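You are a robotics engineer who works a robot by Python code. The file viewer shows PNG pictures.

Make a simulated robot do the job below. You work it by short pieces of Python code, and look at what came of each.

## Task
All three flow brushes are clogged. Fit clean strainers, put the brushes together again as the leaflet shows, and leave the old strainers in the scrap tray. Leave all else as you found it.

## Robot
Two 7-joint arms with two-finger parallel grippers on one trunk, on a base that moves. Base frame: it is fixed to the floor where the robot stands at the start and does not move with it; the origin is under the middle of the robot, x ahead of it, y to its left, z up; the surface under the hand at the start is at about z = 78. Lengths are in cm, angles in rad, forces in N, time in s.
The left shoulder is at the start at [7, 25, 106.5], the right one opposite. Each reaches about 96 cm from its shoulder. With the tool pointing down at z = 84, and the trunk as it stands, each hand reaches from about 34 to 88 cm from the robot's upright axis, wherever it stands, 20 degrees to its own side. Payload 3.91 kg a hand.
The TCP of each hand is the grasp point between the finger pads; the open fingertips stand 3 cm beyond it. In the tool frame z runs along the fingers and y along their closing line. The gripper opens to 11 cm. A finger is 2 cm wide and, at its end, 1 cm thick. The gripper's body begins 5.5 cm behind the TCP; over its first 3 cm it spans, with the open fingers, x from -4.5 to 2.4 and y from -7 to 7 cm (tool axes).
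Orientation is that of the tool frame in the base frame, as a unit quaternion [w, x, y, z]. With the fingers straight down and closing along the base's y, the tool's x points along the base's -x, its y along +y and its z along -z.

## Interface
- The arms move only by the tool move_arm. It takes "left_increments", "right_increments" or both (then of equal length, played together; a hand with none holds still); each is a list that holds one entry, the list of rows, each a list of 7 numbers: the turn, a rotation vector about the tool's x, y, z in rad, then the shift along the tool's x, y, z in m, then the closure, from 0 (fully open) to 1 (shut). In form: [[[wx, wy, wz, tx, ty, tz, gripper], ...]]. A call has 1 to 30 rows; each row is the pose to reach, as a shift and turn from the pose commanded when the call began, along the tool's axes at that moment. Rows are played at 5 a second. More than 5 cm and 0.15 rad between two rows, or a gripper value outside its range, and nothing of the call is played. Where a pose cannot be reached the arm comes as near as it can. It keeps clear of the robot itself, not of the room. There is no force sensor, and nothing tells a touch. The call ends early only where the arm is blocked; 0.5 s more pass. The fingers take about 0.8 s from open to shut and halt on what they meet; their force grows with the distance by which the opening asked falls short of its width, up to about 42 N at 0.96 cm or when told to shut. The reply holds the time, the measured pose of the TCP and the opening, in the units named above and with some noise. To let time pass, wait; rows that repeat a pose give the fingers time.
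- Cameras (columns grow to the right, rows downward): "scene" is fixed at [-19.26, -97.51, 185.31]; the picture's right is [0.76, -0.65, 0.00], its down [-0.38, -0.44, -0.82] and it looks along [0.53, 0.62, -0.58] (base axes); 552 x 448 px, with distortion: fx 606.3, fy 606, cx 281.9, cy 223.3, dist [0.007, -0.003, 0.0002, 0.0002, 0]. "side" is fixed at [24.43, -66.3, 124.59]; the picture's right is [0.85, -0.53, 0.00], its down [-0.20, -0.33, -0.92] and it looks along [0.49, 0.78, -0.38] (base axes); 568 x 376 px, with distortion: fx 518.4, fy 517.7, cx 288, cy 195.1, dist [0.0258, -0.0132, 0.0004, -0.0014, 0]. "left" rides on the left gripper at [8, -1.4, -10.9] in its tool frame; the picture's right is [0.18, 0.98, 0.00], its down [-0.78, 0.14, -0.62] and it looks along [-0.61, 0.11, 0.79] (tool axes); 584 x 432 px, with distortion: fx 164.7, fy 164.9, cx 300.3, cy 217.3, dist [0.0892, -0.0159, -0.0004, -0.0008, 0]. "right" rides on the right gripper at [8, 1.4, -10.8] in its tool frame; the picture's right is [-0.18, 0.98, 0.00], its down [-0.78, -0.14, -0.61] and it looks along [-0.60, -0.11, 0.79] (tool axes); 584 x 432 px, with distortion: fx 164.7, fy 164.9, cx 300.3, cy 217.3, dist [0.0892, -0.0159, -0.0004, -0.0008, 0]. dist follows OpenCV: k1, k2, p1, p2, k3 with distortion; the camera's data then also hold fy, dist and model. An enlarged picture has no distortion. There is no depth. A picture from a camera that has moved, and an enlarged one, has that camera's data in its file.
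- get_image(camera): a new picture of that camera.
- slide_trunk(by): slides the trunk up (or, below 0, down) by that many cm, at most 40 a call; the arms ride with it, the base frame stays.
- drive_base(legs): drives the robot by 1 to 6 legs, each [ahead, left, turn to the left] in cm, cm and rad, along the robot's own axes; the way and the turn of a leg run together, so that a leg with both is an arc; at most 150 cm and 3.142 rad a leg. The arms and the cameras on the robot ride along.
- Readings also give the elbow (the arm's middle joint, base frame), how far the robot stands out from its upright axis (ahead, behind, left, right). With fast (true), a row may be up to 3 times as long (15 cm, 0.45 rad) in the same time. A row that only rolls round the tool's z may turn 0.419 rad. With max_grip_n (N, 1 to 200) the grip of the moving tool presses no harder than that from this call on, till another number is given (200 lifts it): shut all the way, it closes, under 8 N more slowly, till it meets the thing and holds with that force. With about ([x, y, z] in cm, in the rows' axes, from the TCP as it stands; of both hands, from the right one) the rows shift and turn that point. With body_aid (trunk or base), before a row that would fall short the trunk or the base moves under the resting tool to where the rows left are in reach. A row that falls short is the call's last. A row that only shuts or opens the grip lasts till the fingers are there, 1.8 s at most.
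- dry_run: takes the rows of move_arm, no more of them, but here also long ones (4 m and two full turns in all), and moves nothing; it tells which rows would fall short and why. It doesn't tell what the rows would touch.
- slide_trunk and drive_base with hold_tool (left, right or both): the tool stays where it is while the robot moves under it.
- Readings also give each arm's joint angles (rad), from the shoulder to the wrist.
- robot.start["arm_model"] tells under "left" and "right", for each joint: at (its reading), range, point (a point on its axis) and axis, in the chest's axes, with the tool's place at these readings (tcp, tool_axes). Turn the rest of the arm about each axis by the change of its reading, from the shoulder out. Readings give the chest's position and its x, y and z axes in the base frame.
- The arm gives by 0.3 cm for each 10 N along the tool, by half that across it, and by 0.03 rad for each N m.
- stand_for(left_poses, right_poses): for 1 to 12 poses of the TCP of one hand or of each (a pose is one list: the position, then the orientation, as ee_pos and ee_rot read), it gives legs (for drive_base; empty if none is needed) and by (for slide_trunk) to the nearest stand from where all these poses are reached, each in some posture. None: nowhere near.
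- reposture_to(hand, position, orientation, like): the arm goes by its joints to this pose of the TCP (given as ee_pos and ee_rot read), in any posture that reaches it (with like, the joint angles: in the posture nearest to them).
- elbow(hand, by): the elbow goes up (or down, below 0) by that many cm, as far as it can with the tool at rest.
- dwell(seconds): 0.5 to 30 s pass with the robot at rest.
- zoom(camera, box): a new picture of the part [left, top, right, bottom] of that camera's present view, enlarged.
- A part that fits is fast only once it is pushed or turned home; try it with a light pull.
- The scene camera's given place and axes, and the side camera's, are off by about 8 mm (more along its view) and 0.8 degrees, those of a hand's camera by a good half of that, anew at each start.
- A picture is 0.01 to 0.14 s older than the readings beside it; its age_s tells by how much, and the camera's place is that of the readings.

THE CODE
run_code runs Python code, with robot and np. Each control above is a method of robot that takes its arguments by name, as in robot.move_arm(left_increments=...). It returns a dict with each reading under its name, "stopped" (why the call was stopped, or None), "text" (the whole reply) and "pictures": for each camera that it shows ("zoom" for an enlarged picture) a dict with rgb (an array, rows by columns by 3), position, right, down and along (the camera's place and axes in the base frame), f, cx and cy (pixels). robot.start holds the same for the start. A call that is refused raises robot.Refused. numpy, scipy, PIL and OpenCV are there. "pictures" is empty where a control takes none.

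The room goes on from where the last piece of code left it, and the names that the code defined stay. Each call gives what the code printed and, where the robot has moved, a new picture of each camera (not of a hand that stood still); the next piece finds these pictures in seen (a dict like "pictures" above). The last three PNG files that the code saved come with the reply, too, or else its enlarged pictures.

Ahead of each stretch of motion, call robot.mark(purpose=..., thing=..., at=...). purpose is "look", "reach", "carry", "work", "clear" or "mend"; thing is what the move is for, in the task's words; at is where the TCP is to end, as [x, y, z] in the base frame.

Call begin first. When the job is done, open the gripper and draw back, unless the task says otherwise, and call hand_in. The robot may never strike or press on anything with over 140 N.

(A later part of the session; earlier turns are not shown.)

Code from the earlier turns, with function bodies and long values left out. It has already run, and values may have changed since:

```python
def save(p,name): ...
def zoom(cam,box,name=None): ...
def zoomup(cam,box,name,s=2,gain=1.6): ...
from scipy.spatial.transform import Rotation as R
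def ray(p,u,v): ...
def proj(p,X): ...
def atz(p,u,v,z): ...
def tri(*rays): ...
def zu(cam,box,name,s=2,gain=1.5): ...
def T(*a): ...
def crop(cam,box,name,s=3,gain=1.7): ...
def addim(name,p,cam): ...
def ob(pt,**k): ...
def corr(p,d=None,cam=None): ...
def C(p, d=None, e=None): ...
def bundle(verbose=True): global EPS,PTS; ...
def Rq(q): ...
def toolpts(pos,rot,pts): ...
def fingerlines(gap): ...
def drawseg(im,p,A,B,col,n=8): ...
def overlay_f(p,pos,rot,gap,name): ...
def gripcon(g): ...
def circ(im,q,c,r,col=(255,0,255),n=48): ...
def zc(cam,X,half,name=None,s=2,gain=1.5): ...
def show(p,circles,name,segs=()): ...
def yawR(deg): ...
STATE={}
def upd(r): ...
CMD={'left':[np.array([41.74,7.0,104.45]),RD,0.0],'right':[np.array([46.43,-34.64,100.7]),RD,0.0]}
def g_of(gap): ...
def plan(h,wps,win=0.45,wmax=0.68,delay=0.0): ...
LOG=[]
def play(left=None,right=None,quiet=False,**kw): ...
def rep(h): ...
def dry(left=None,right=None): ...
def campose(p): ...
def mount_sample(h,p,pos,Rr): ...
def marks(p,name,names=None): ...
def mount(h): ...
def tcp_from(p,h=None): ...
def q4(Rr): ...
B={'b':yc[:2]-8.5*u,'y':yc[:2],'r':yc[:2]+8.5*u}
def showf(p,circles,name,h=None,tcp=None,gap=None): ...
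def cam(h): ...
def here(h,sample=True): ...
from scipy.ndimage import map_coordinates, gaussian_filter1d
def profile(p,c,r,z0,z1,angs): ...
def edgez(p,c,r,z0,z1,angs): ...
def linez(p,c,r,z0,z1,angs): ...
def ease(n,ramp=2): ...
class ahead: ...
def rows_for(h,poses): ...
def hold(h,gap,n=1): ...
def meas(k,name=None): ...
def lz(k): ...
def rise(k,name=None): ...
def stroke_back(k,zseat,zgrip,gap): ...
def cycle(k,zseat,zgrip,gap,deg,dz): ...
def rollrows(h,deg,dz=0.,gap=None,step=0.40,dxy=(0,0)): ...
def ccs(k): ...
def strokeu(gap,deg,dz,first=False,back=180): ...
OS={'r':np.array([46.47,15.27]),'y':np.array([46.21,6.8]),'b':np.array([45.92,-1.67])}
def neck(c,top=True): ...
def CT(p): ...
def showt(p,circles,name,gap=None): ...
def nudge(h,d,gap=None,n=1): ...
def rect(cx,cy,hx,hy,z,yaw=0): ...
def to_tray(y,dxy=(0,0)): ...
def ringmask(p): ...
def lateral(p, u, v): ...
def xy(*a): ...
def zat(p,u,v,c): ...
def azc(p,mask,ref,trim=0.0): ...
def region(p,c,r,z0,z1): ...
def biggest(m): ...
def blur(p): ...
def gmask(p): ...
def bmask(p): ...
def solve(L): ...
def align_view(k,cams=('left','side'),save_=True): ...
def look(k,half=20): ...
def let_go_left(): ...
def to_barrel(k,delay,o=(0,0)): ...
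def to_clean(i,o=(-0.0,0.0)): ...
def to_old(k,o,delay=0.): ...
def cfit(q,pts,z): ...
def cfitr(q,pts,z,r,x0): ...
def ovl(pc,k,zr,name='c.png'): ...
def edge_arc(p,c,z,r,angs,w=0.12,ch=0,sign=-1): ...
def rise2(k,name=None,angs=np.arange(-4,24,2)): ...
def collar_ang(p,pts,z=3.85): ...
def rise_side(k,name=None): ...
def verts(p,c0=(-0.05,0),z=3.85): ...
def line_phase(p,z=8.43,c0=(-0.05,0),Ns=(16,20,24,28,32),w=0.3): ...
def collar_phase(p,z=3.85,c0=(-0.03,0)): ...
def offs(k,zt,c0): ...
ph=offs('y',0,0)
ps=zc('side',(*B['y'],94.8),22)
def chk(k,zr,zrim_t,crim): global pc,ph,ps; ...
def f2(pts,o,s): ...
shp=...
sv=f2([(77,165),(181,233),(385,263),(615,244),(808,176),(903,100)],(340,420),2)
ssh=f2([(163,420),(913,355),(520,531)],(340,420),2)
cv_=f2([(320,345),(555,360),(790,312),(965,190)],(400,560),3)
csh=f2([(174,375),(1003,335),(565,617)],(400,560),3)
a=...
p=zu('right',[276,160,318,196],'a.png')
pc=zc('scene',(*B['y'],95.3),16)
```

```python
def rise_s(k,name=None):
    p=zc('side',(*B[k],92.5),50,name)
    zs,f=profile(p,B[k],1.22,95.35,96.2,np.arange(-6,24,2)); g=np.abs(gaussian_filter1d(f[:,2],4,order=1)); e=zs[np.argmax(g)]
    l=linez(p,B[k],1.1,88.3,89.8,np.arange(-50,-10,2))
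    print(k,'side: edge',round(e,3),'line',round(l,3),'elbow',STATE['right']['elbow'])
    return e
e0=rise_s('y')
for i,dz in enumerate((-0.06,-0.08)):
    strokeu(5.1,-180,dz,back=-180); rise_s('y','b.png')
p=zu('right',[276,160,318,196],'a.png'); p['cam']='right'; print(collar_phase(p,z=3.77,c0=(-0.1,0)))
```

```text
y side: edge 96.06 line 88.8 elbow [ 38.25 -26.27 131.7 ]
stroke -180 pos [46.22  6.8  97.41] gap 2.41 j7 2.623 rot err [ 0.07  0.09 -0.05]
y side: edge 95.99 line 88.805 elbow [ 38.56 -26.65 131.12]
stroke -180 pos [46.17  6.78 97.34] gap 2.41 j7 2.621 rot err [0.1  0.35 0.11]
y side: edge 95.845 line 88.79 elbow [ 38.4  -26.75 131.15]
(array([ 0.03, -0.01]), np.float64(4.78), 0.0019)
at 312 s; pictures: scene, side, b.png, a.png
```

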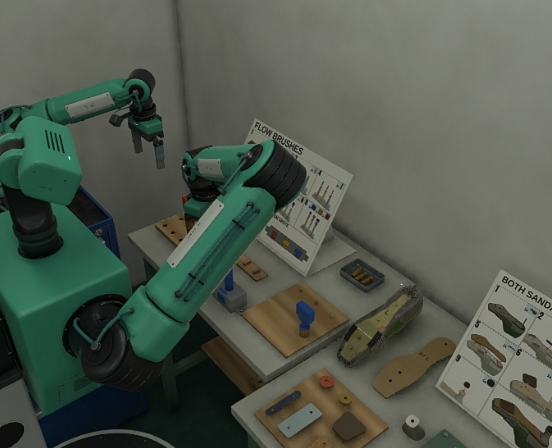

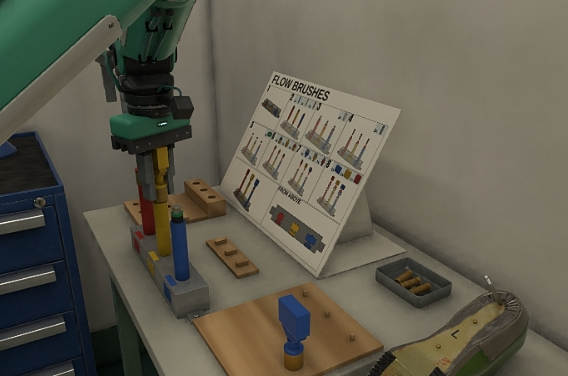

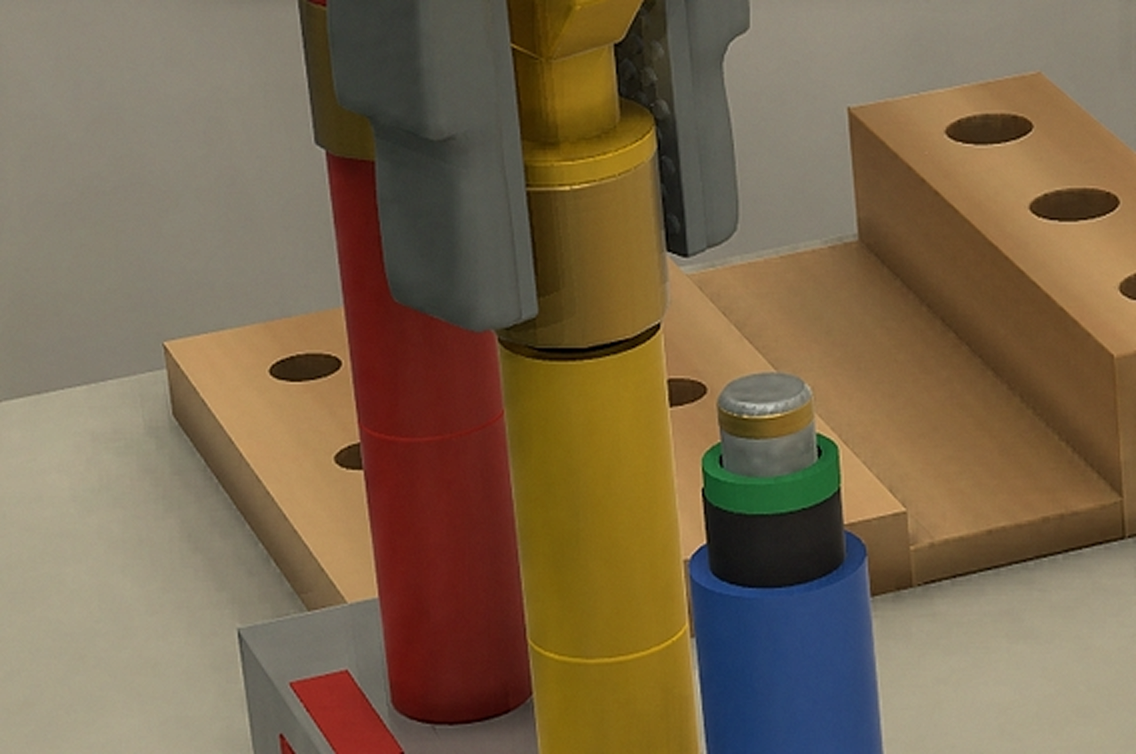

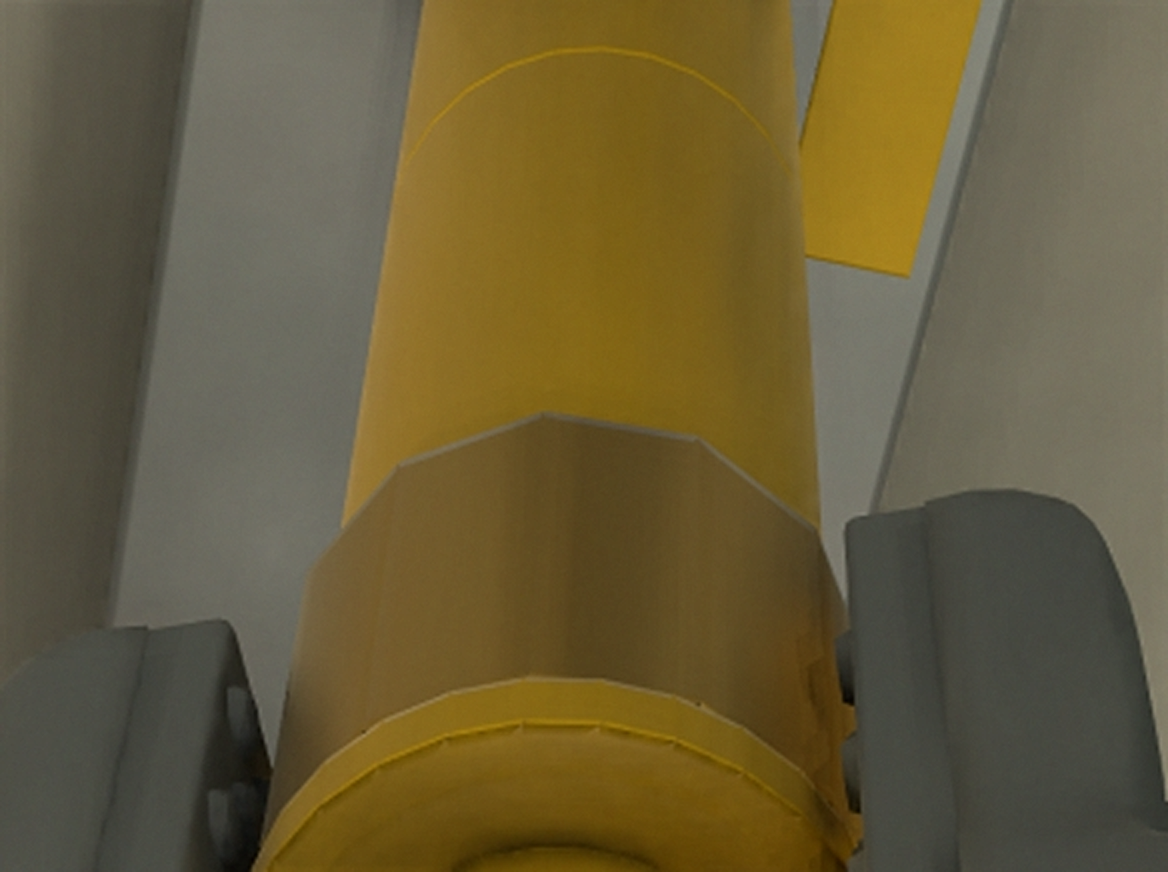

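```python
for i,dz in enumerate((-0.08,-0.06)):
    strokeu(5.1,-180,dz,back=-180); rise_s('y','b.png')
p=zu('right',[276,160,318,196],'a.png'); p['cam']='right'; print(collar_phase(p,z=3.77,c0=(-0.03,0)))
print(CMD['right'][0],[l for l in LOG[-1].split('\n') if 'allow' in l])
```

```text
stroke -180 pos [46.16  6.74 97.29] gap 2.41 j7 2.641 rot err [ 0.35 -0.1  -0.21]
y side: edge 95.81 line 88.805 elbow [ 38.83 -27.26 130.48]
stroke -180 pos [46.09  6.8  96.98] gap 2.41 j7 2.639 rot err [ 0.16  0.03 -0.05]
y side: edge 95.775 line 88.82 elbow [ 38.8  -26.77 130.4 ]
(array([-0.1 , -0.01]), np.float64(4.56), 0.002)
[46.3   6.72 97.11] ["right joints allow a turn about the tool's z of: [1.047, -5.76]"]
at 323 s; pictures: scene, side, b.png, a.png
```

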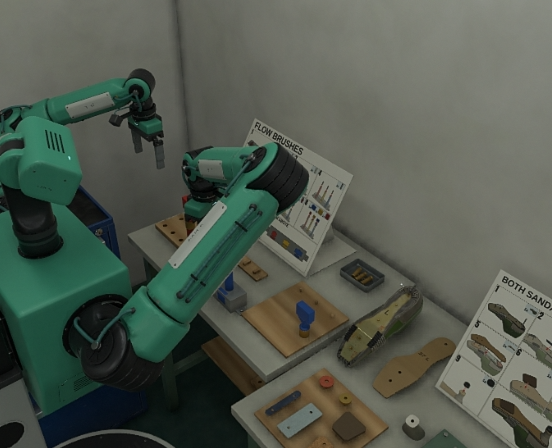

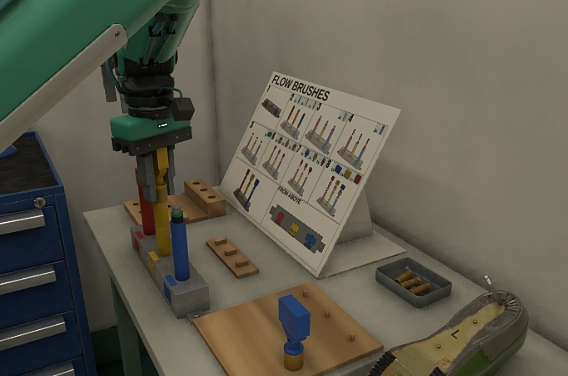

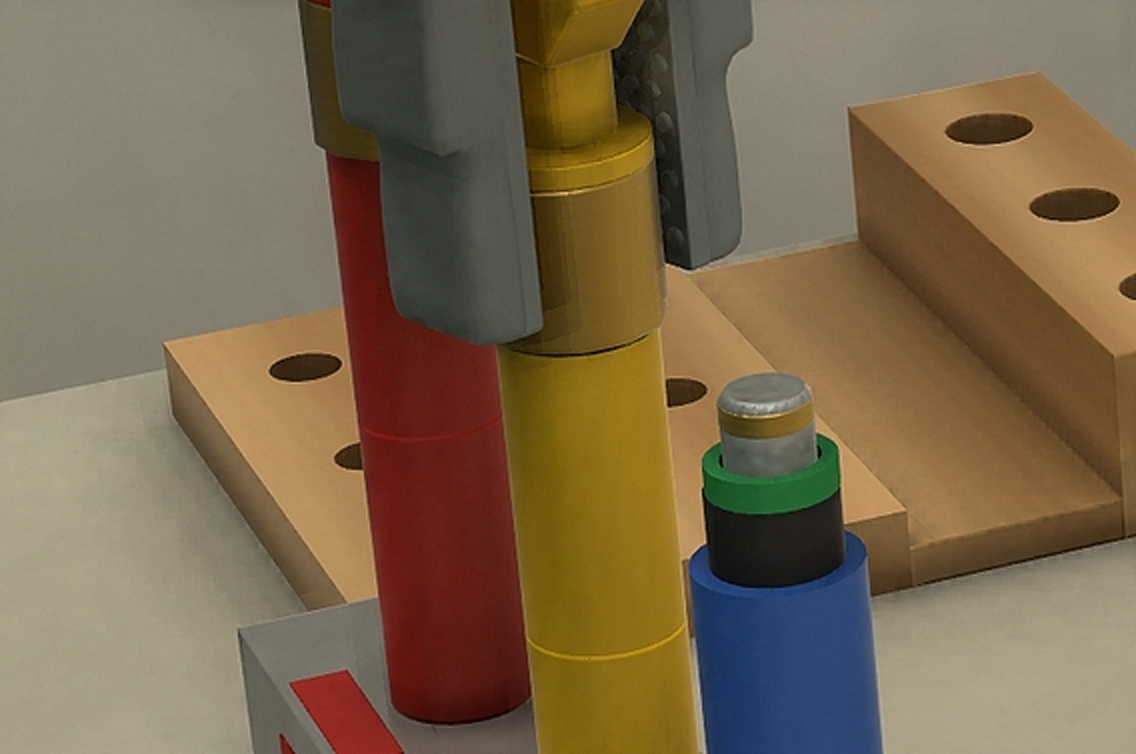

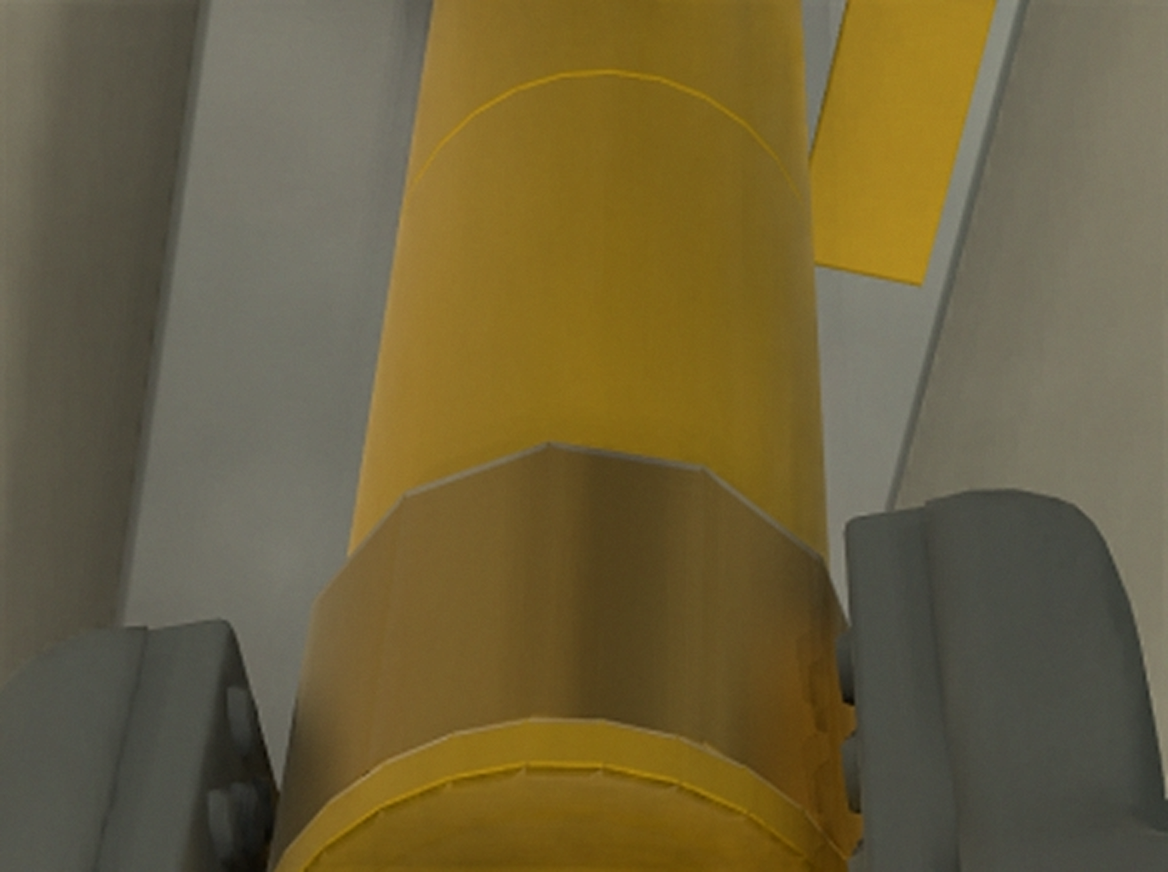

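```python
strokeu(5.1,-214,-0.02,back=-180); rise_s('y','b.png')
p=zu('right',[276,160,318,196],'a.png'); p['cam']='right'; ph=p
LINECH='y'
print(collar_phase(p,z=3.77,c0=(-0.03,0)), line_phase(p,z=8.35,Ns=(28,)))
here('right'); print([l for l in LOG[-1].split('\n') if 'allow' in l])
p=zu('right',[266,190,326,240],'c.png')
```

```text
stroke -214 pos [46.12  6.77 97.12] gap 2.41 j7 3.007 rot err [-0.02 -0.16  0.44]
y side: edge 95.64 line 88.79 elbow [ 33.26 -21.87 136.55]
(array([-0.04, -0.01]), np.float64(-3.25), 0.0014) {28: (0.0031, 5.49, 0.0042, 178)}
right cam tcp [46.24  6.68 97.1 ] minus cmd [-0.06 -0.04  0.01] rot err [0.18 0.01 0.35] gap 2.41
["right joints allow a turn about the tool's z of: [0.349, -6.283]"]
at 329 s; pictures: scene, right, side, b.png, a.png, c.png
```

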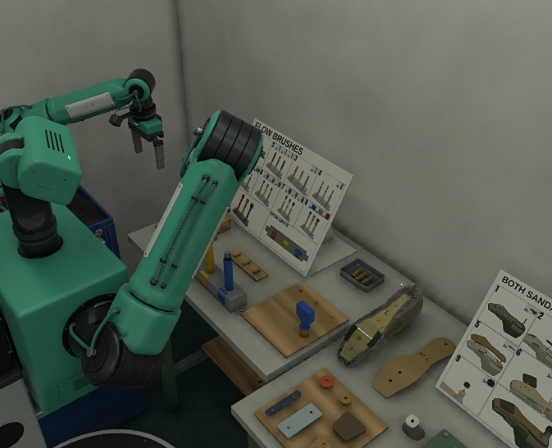

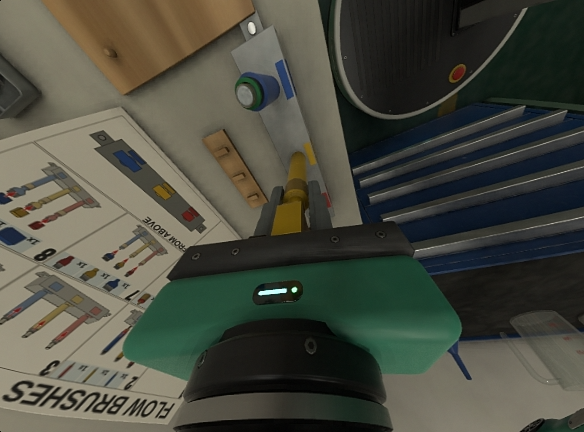

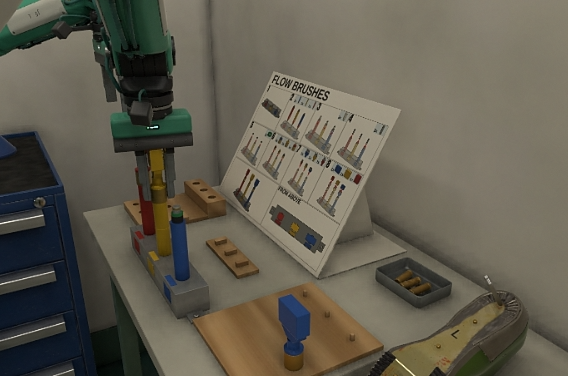

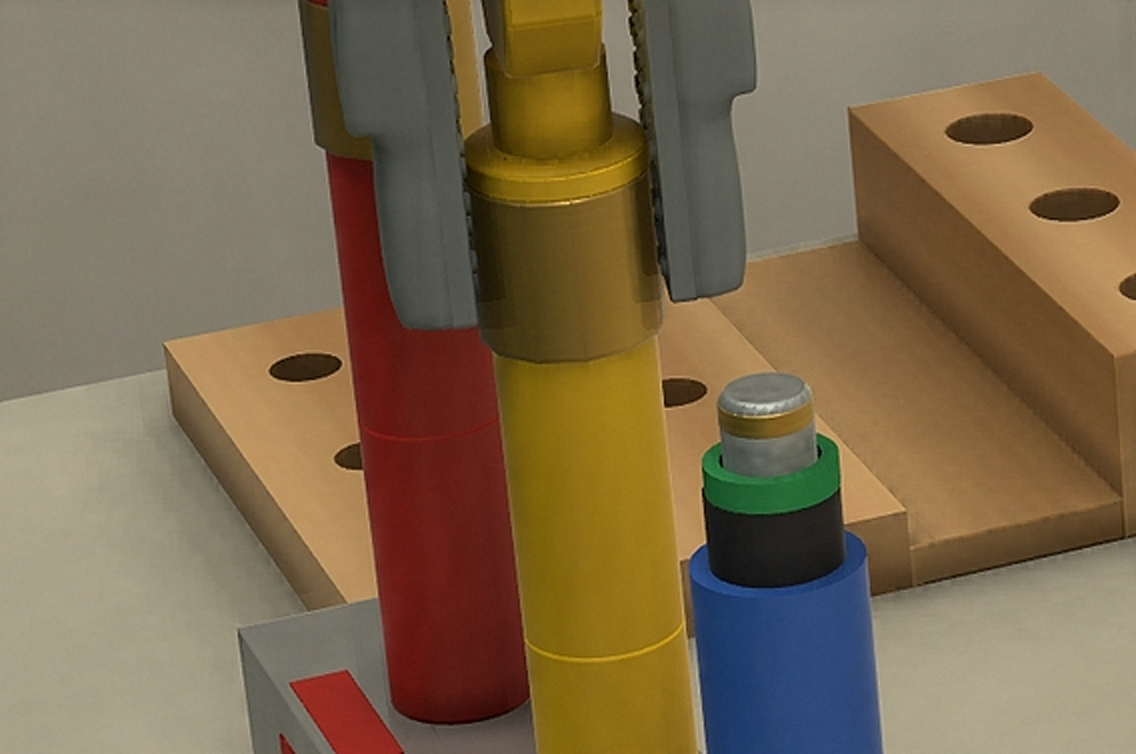

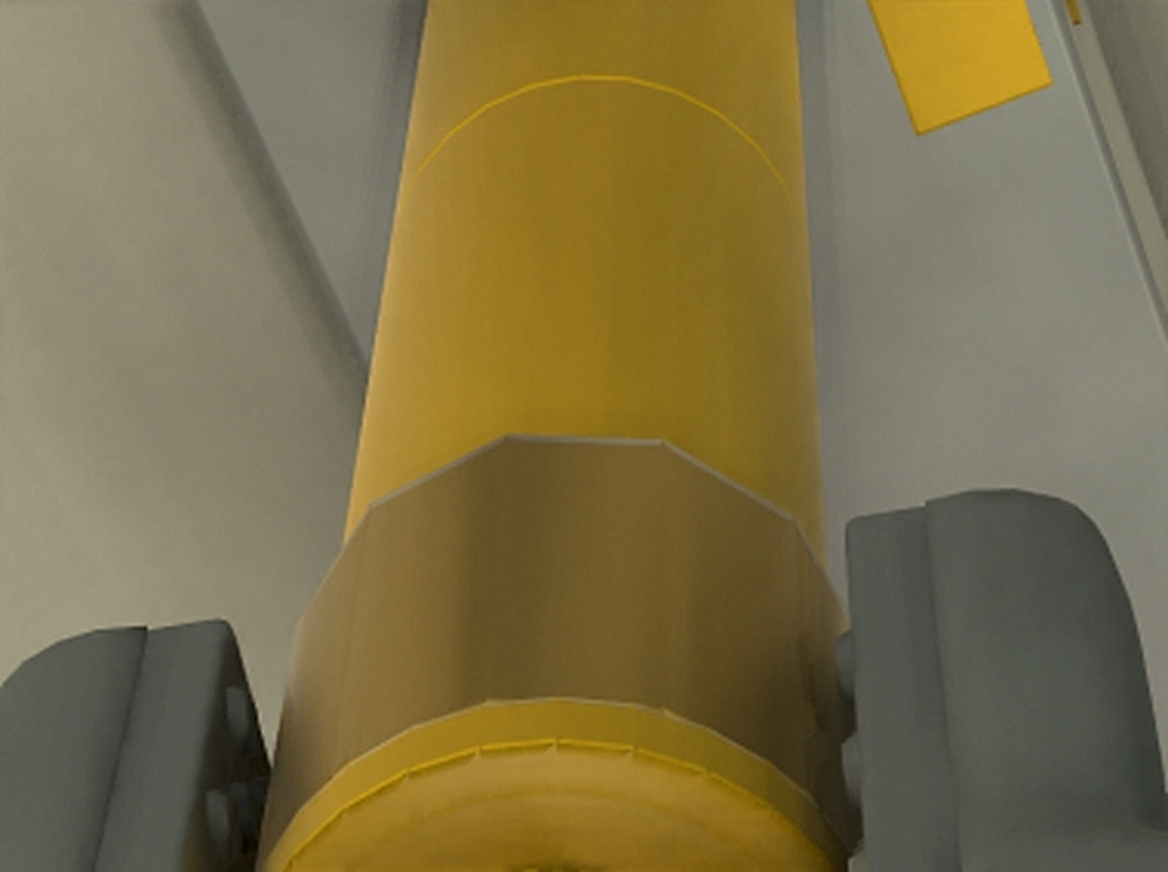

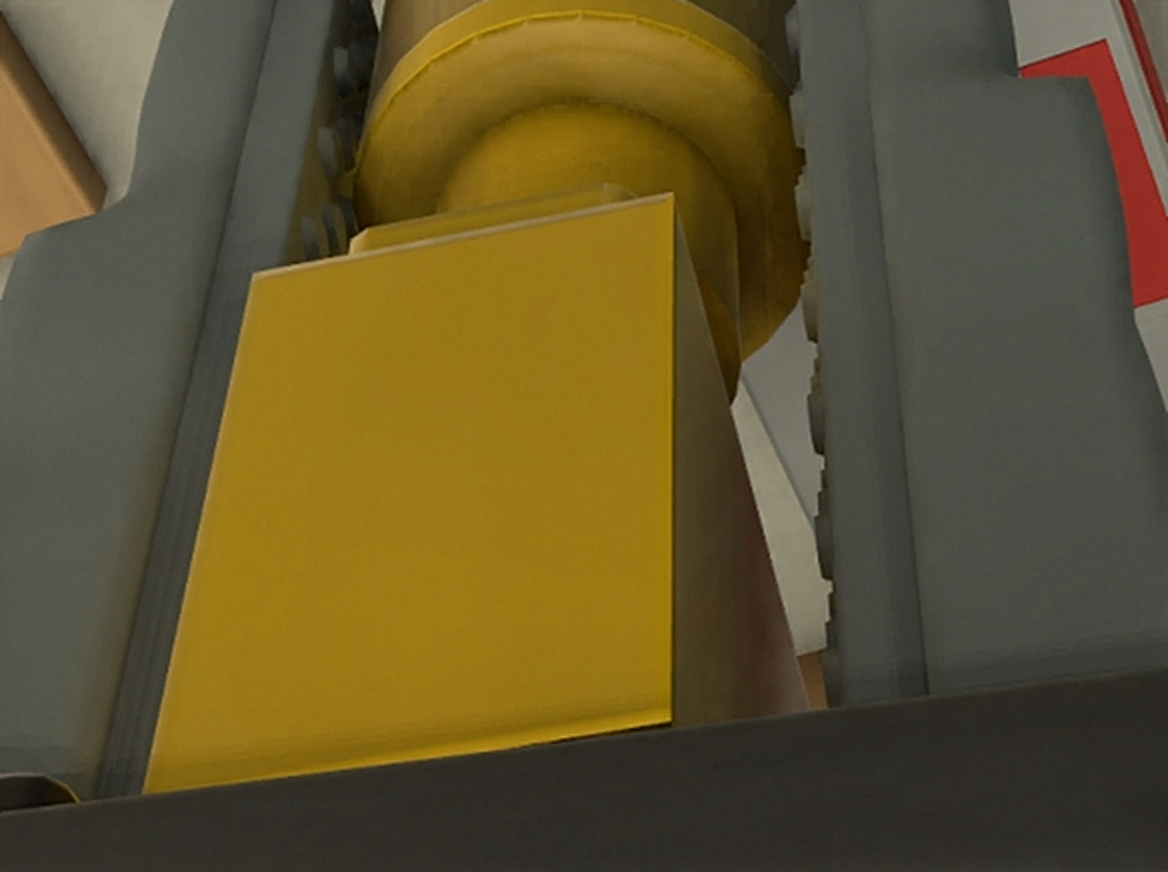

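```python
robot.mark(purpose='work',thing='light pull on the yellow collar',at=[46.3,6.75,97.65])
p0_,R0_,g0_=CMD['right']
P=[(p0_+np.array([0,0.04,0.55])*k,R0_*R.from_rotvec([0,0,-np.radians(5)*k]),g0_) for k in (0.3,0.7,1.0)]
play(right=P)
rise_s('y','b.png')
p=zu('right',[276,160,318,196],None); p['cam']='right'
print(collar_phase(p,z=3.77,c0=(-0.03,0)), line_phase(p,z=8.35,Ns=(28,)))
```

```text
right pos [46.19  6.87 97.75] minus cmd [-0.11  0.11  0.11] rot err deg [-0.15  0.17  0.08] gap 2.38 q [ 2.44 -0.03 -2.21  1.8  -0.65  0.97  2.94] elbow [ 33.44 -22.48 136.4 ]
y side: edge 96.165 line 89.42 elbow [ 33.44 -22.48 136.4 ]
(array([-0.04, -0.01]), np.float64(-3.31), 0.0016) {28: (0.0031, 5.93, 0.0037, 178)}
at 330 s; pictures: scene, right, side, b.png
```

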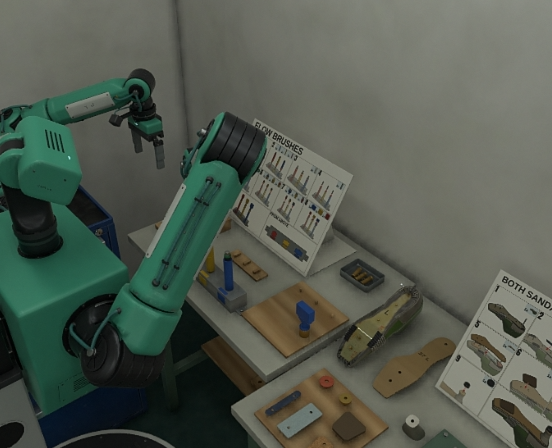

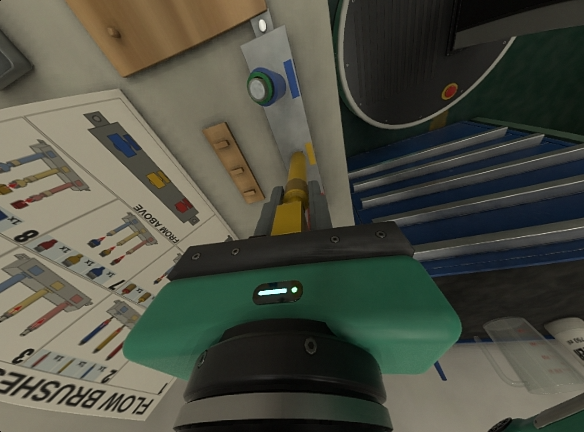

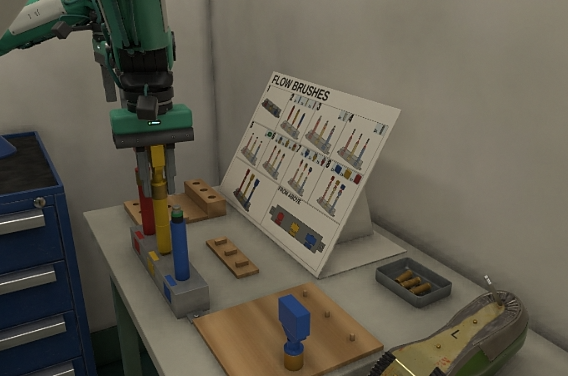

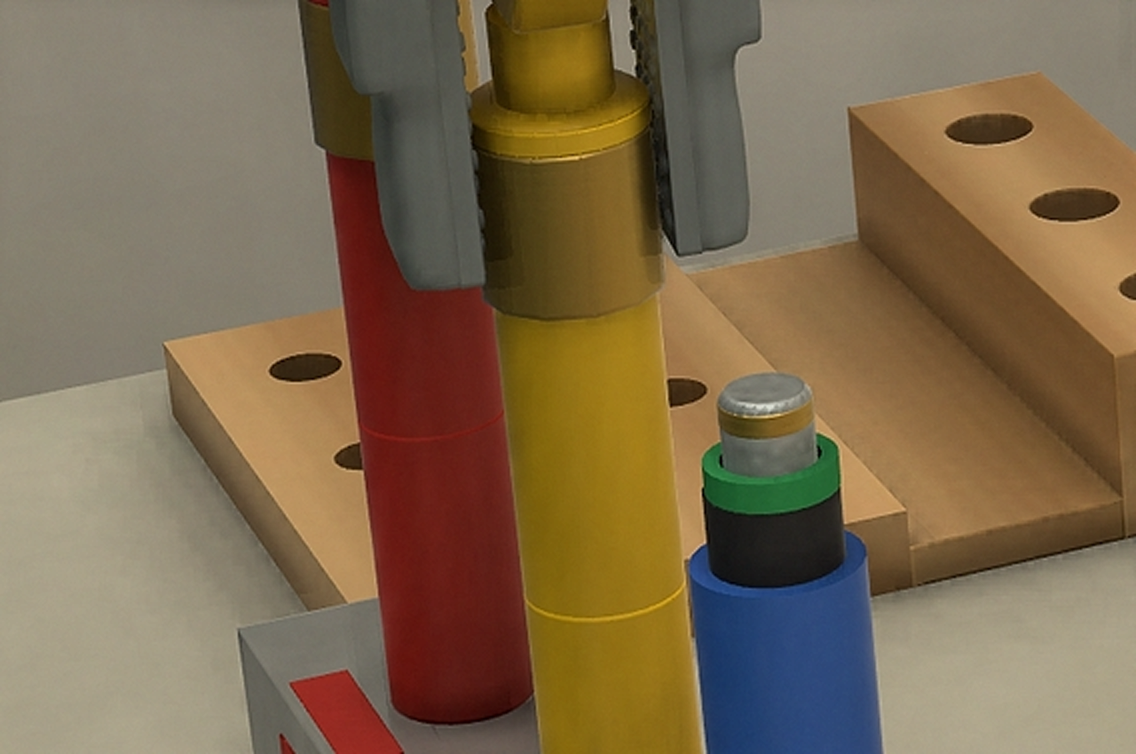

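```python
def plan_yaw(h,yaw0,wps,win=0.45,wmax=0.7):
    p0,R0,g0=CMD[h]; assert (yawR(yaw0).inv()*R0).magnitude()<0.01,(yawR(yaw0).inv()*R0).magnitude()
    T=[0.]; V=[np.r_[p0,yaw0,g0]]
    for p,yw,gap,v in wps:
        g=V[-1][4] if gap is None else g_of(gap)
        dt=max(np.linalg.norm(np.array(p)-V[-1][:3])/v,np.radians(abs(yw-V[-1][3]))/wmax,abs(g-V[-1][4])*0.8,0.02)
        T.append(T[-1]+dt); V.append(np.r_[p,yw,g])
    V=np.array(V); tot=T[-1]+win; n=int(np.ceil(tot/0.2-1e-6)); out=[]
    for k in range(1,n+1):
        t=k*tot/n; ts=np.linspace(t-win,t,25); x=np.array([np.interp(ts,T,V[:,j]).mean() for j in range(5)])
        out.append((x[:3],yawR(x[3]),x[4]))
    return out
robot.mark(purpose='clear',thing='yellow brush',at=[46.3,6.76,106])
with ahead('right') as a:
    a.add(nudge('right',(0,0,-0.57),None,2)); a.add(hold('right',5.3))
    P=plan_yaw('right',-279,[((46.3,6.76,106.3),-240,None,10),((51.93,-23.0,97),-104,None,20),((51.93,-23.0,93.5),-90,3.8,16),((51.93,-23.0,86),-90,None,14),((51.93,-23.0,84.45),-90,None,6)])
    k=next(i for i,x in enumerate(P) if x[0][2]>105.5); a.add(P[:k+1])
for x in P[:k+6]: print(x[0].round(1),end=' ')
print(len(P),k)
R1=a.rows; R2=P[k+1:]
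dry(right=R1)
```

```text
[46.3  6.8 97.5] [46.3  6.8 98.7] [ 46.3   6.8 100.6] [ 46.3   6.8 102.5] [ 46.3   6.8 104.3] [ 46.4   6.3 105.6] [ 46.6   5.1 105.7] [ 46.9   3.3 105.2] [ 47.3   1.6 104.7] [ 47.6  -0.2 104.1] [ 47.9  -1.9 103.6] 30 5
9 rows: every row is in reach
at 330 s; pictures: scene, side
```

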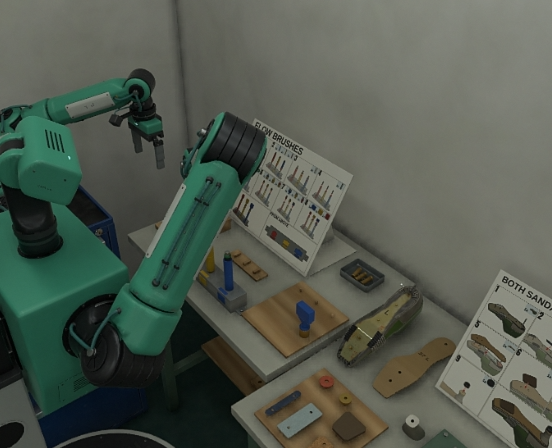

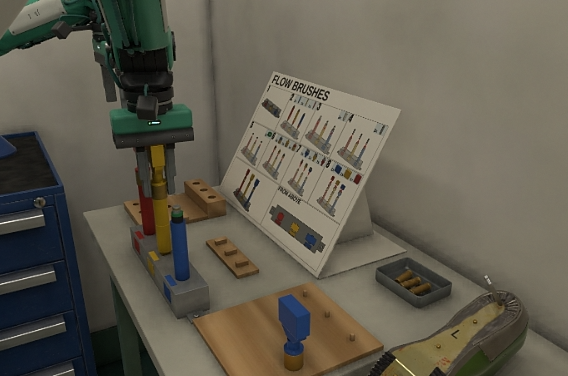

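```python
with ahead('right') as a:
    a.add(nudge('right',(0,0,-0.57),None,2)); a.add(hold('right',5.3))
    P=plan_yaw('right',-279,[((46.3,6.76,107),-238,None,11),((47.5,0,107),-208,None,20),((51.93,-23.0,97.5),-104,None,20),((51.93,-23.0,93.5),-90,3.8,16),((51.93,-23.0,86),-90,None,14),((51.93,-23.0,84.45),-90,None,6)])
    k=next(i for i,x in enumerate(P) if x[0][2]>105.5); a.add(P[:k+1])
R1=a.rows; R2=P[k+1:]
for x in P[k-2:k+7]: print(x[0].round(1),end=' ')
print(len(R2))
play(right=R1,quiet=True)
robot.mark(purpose='reach',thing='blue collar with head and cap',at=[51.93,-23.0,84.45])
dry(right=R2); play(right=R2)
here('right')
p=zu('right',[276,160,318,196],'a.png'); p['cam']='right'; ph=p
print(collar_phase(ph,z=3.8,c0=(-0.08,0)))
pc=zc('scene',(*B['y'],93),70,'c.png'); print(lz('y')[0],lz('r')[0])
```

```text
[ 46.3   6.8 102.6] [ 46.3   6.8 104.5] [ 46.4   6.5 106.1] [ 46.5   5.4 106.9] [ 46.8   3.7 107. ] [ 47.2   1.9 107. ] [ 47.5   0.1 106.8] [ 47.8  -1.7 106.3] [ 48.2  -3.4 105.6] 24
24 rows: every row is in reach
right pos [ 51.82 -22.83  84.59] minus cmd [-0.11  0.17  0.14] rot err deg [-0.16  0.16  0.24] gap 3.79 q [ 1.83  0.86 -1.98  2.01 -1.5   1.32 -0.46] elbow [ 33.93 -53.95 113.27]
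right cam tcp [ 51.85 -22.89  84.75] minus cmd [-0.08  0.11  0.3 ] rot err [-0.1   0.22  0.16] gap 3.79
(array([-0.22,  0.09]), np.float64(2.31), 0.004)
88.80499999999954 88.74999999999959
at 338 s; pictures: scene, right, side, a.png, c.png
```

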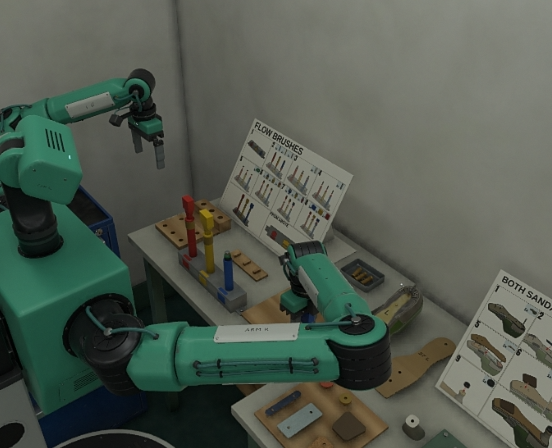

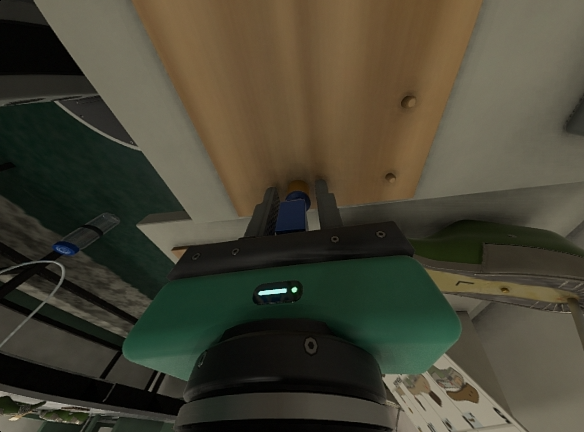

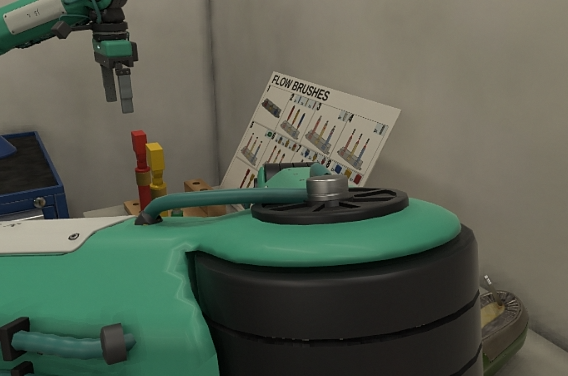

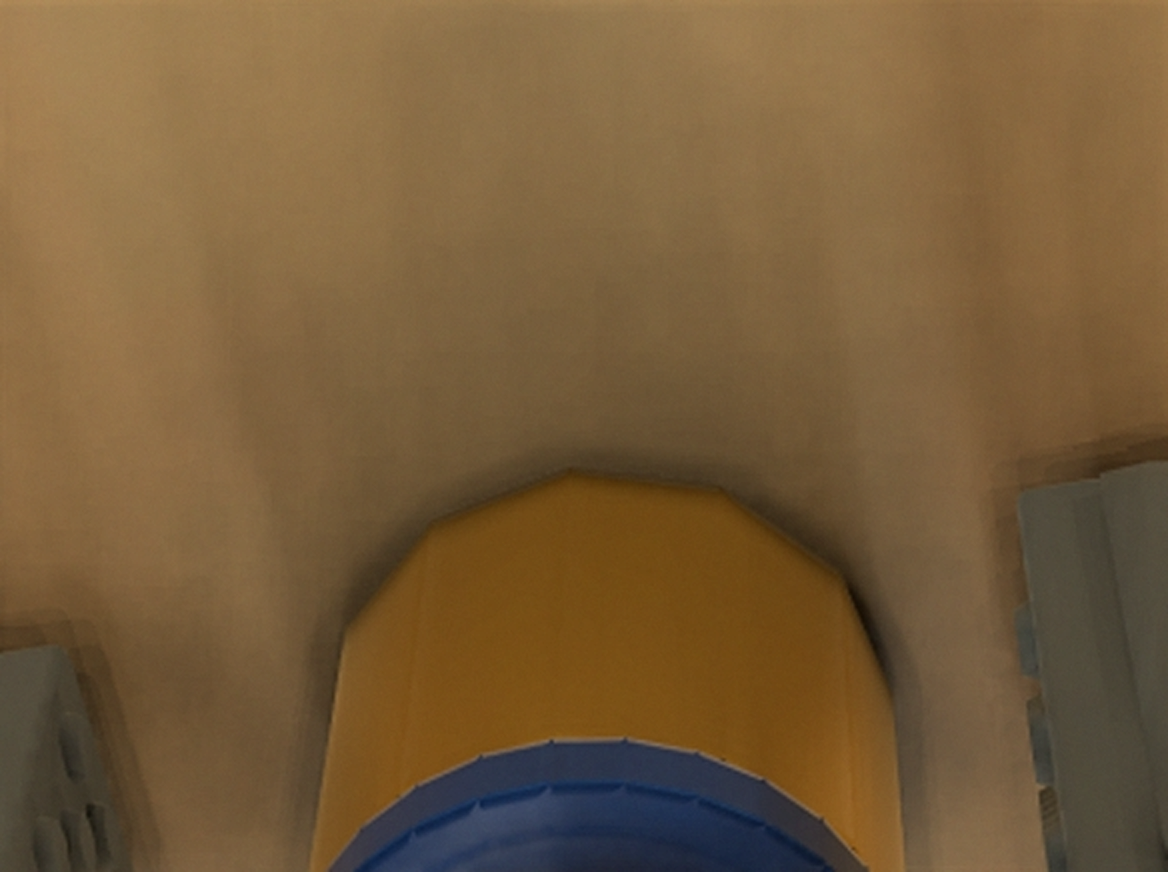

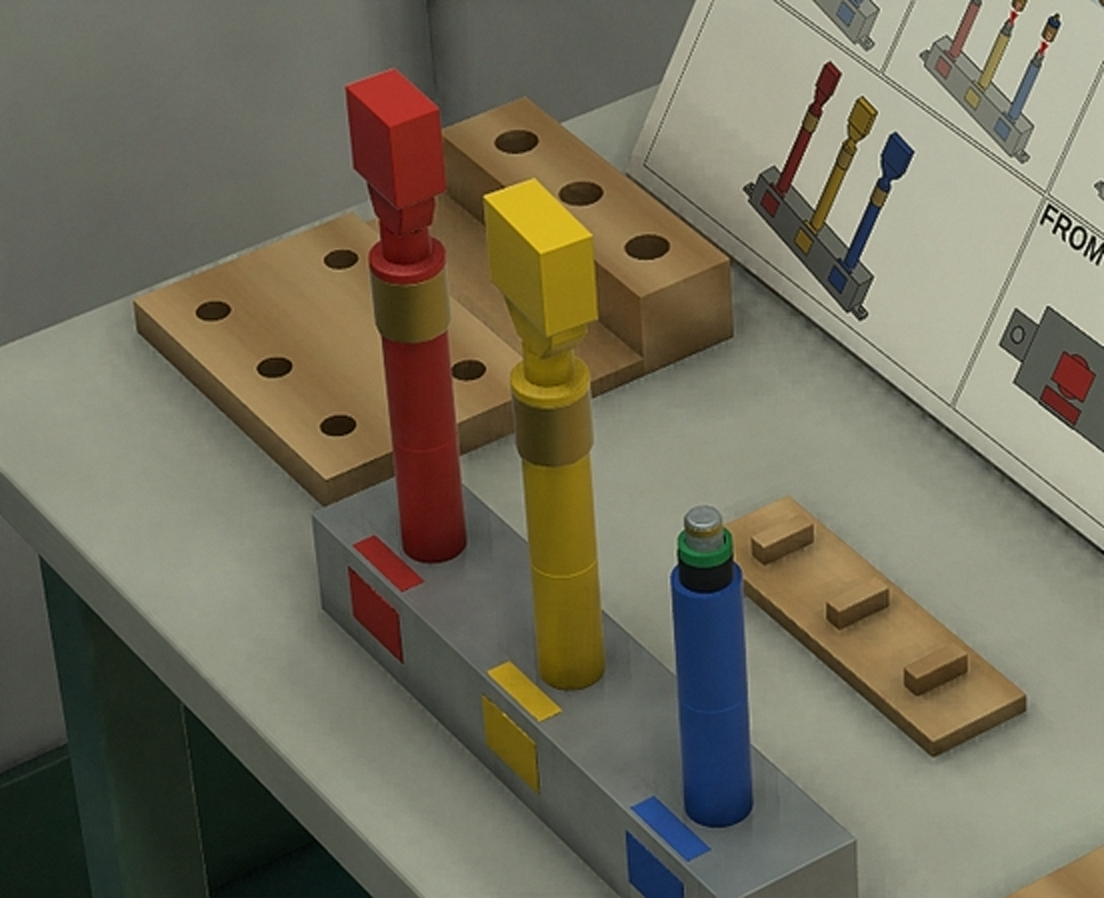

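```python
rim=[(345,629),(431,523),(573,469),(722,487),(841,574)]
for z in (3.8,3.9,4.0,4.1): print(z,cfit(CT(ph),rim,z)[:3])
c=cfit(CT(ph),rim,4.0)[0]
with ahead('right') as a:
    a.add(nudge('right',(c[1]-0.02,c[0]+0.12,-0.1),3.0,2)); a.add(hold('right',0))
play(right=a.rows)
here('right')
p=zu('right',[276,160,318,196],'a.png'); p['cam']='right'; ph=p
print(collar_phase(ph,z=3.85,c0=(-0.08,0)))
```

```text
3.8 (array([-0.24,  0.1 ]), np.float64(1.2360451268871333), np.float64(0.003406649367344583))
3.9 (array([-0.29,  0.08]), np.float64(1.2439043778326393), np.float64(0.0034283101559993145))
4.0 (array([-0.35,  0.07]), np.float64(1.2517636287781473), np.float64(0.003449970944654046))
4.1 (array([-0.4 ,  0.06]), np.float64(1.2596228797236537), np.float64(0.0034716317333094437))
right pos [ 51.78 -23.12  84.63] minus cmd [-0.2   0.11  0.28] rot err deg [-0.16  0.16  0.24] gap 2.41 q [ 1.83  0.86 -1.98  2.01 -1.5   1.32 -0.47] elbow [ 33.57 -54.16 113.34]
right cam tcp [ 51.92 -23.19  84.52] minus cmd [-0.07  0.04  0.17] rot err [-0.09  0.26  0.25] gap 2.41
(array([-0.08,  0.01]), np.float64(2.55), 0.0035)
at 339 s; pictures: scene, right, side, a.png
```

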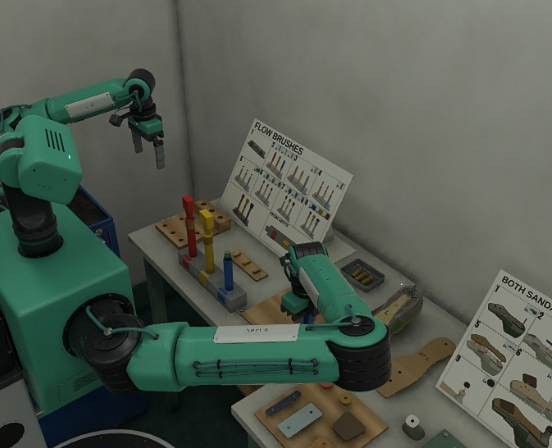

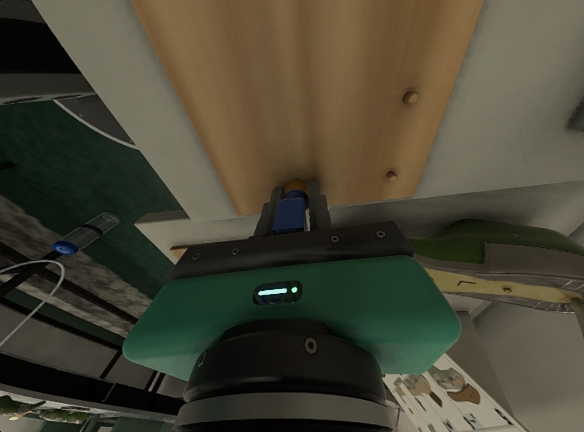

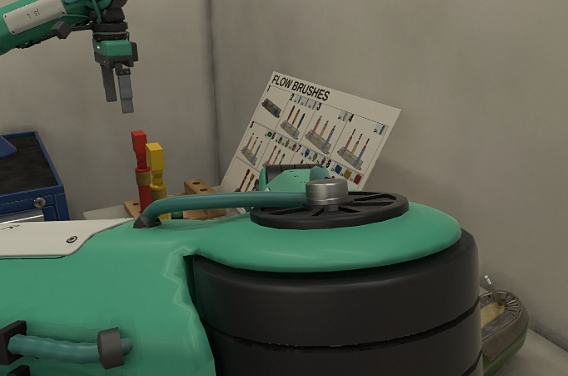

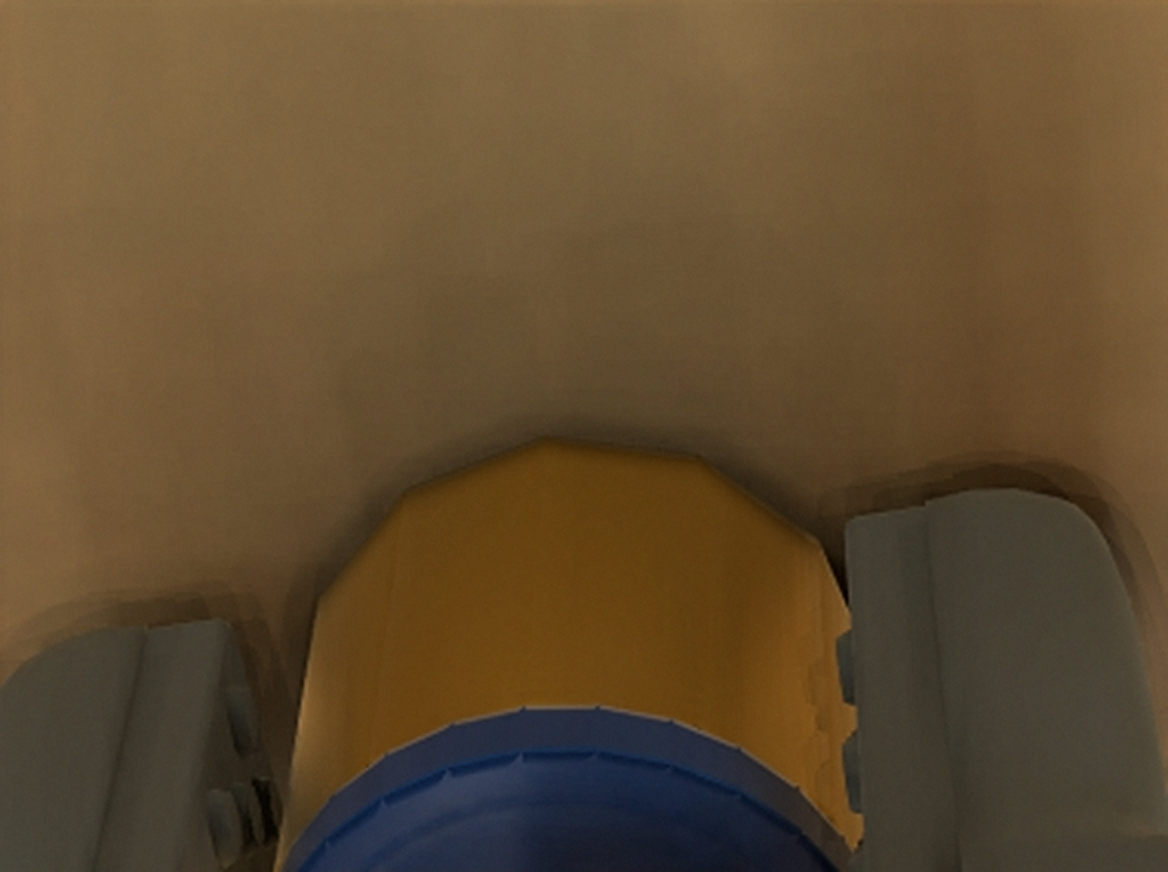

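```python
tg=np.array([46.01,-1.70,98.88])
robot.mark(purpose='carry',thing='blue collar with head and cap',at=tg.tolist())
p0_=CMD['right'][0]
P=plan('right',[((p0_[0],p0_[1],87),None,None,10),((51.5,-21,95),None,None,18),((48,-9,101.3),None,None,20),((tg[0],tg[1],101.3),None,None,14),((tg[0],tg[1],100),None,None,4),(tg,None,None,2.5)])
play(right=P)
here('right'); chk('b',95.05,3.88,(-0.10,0.0))
```

```text
right pos [45.88 -1.59 98.9 ] minus cmd [-0.13  0.11  0.02] rot err deg [-0.08 -0.08  0.16] gap 2.4 q [ 2.04  0.38 -1.76  1.96 -1.17  1.41 -0.07] elbow [ 41.18 -37.97 123.32]
right cam tcp [45.94 -1.7  98.87] minus cmd [-0.07  0.   -0.01] rot err [-0.12 -0.03  0.12] gap 2.4
neck in tool [-0.15 -0.05] fit 0.004 -> move base x,y [-0.05 -0.05]
at 342 s; pictures: scene, right, side, a.png, b.png, c.png
```

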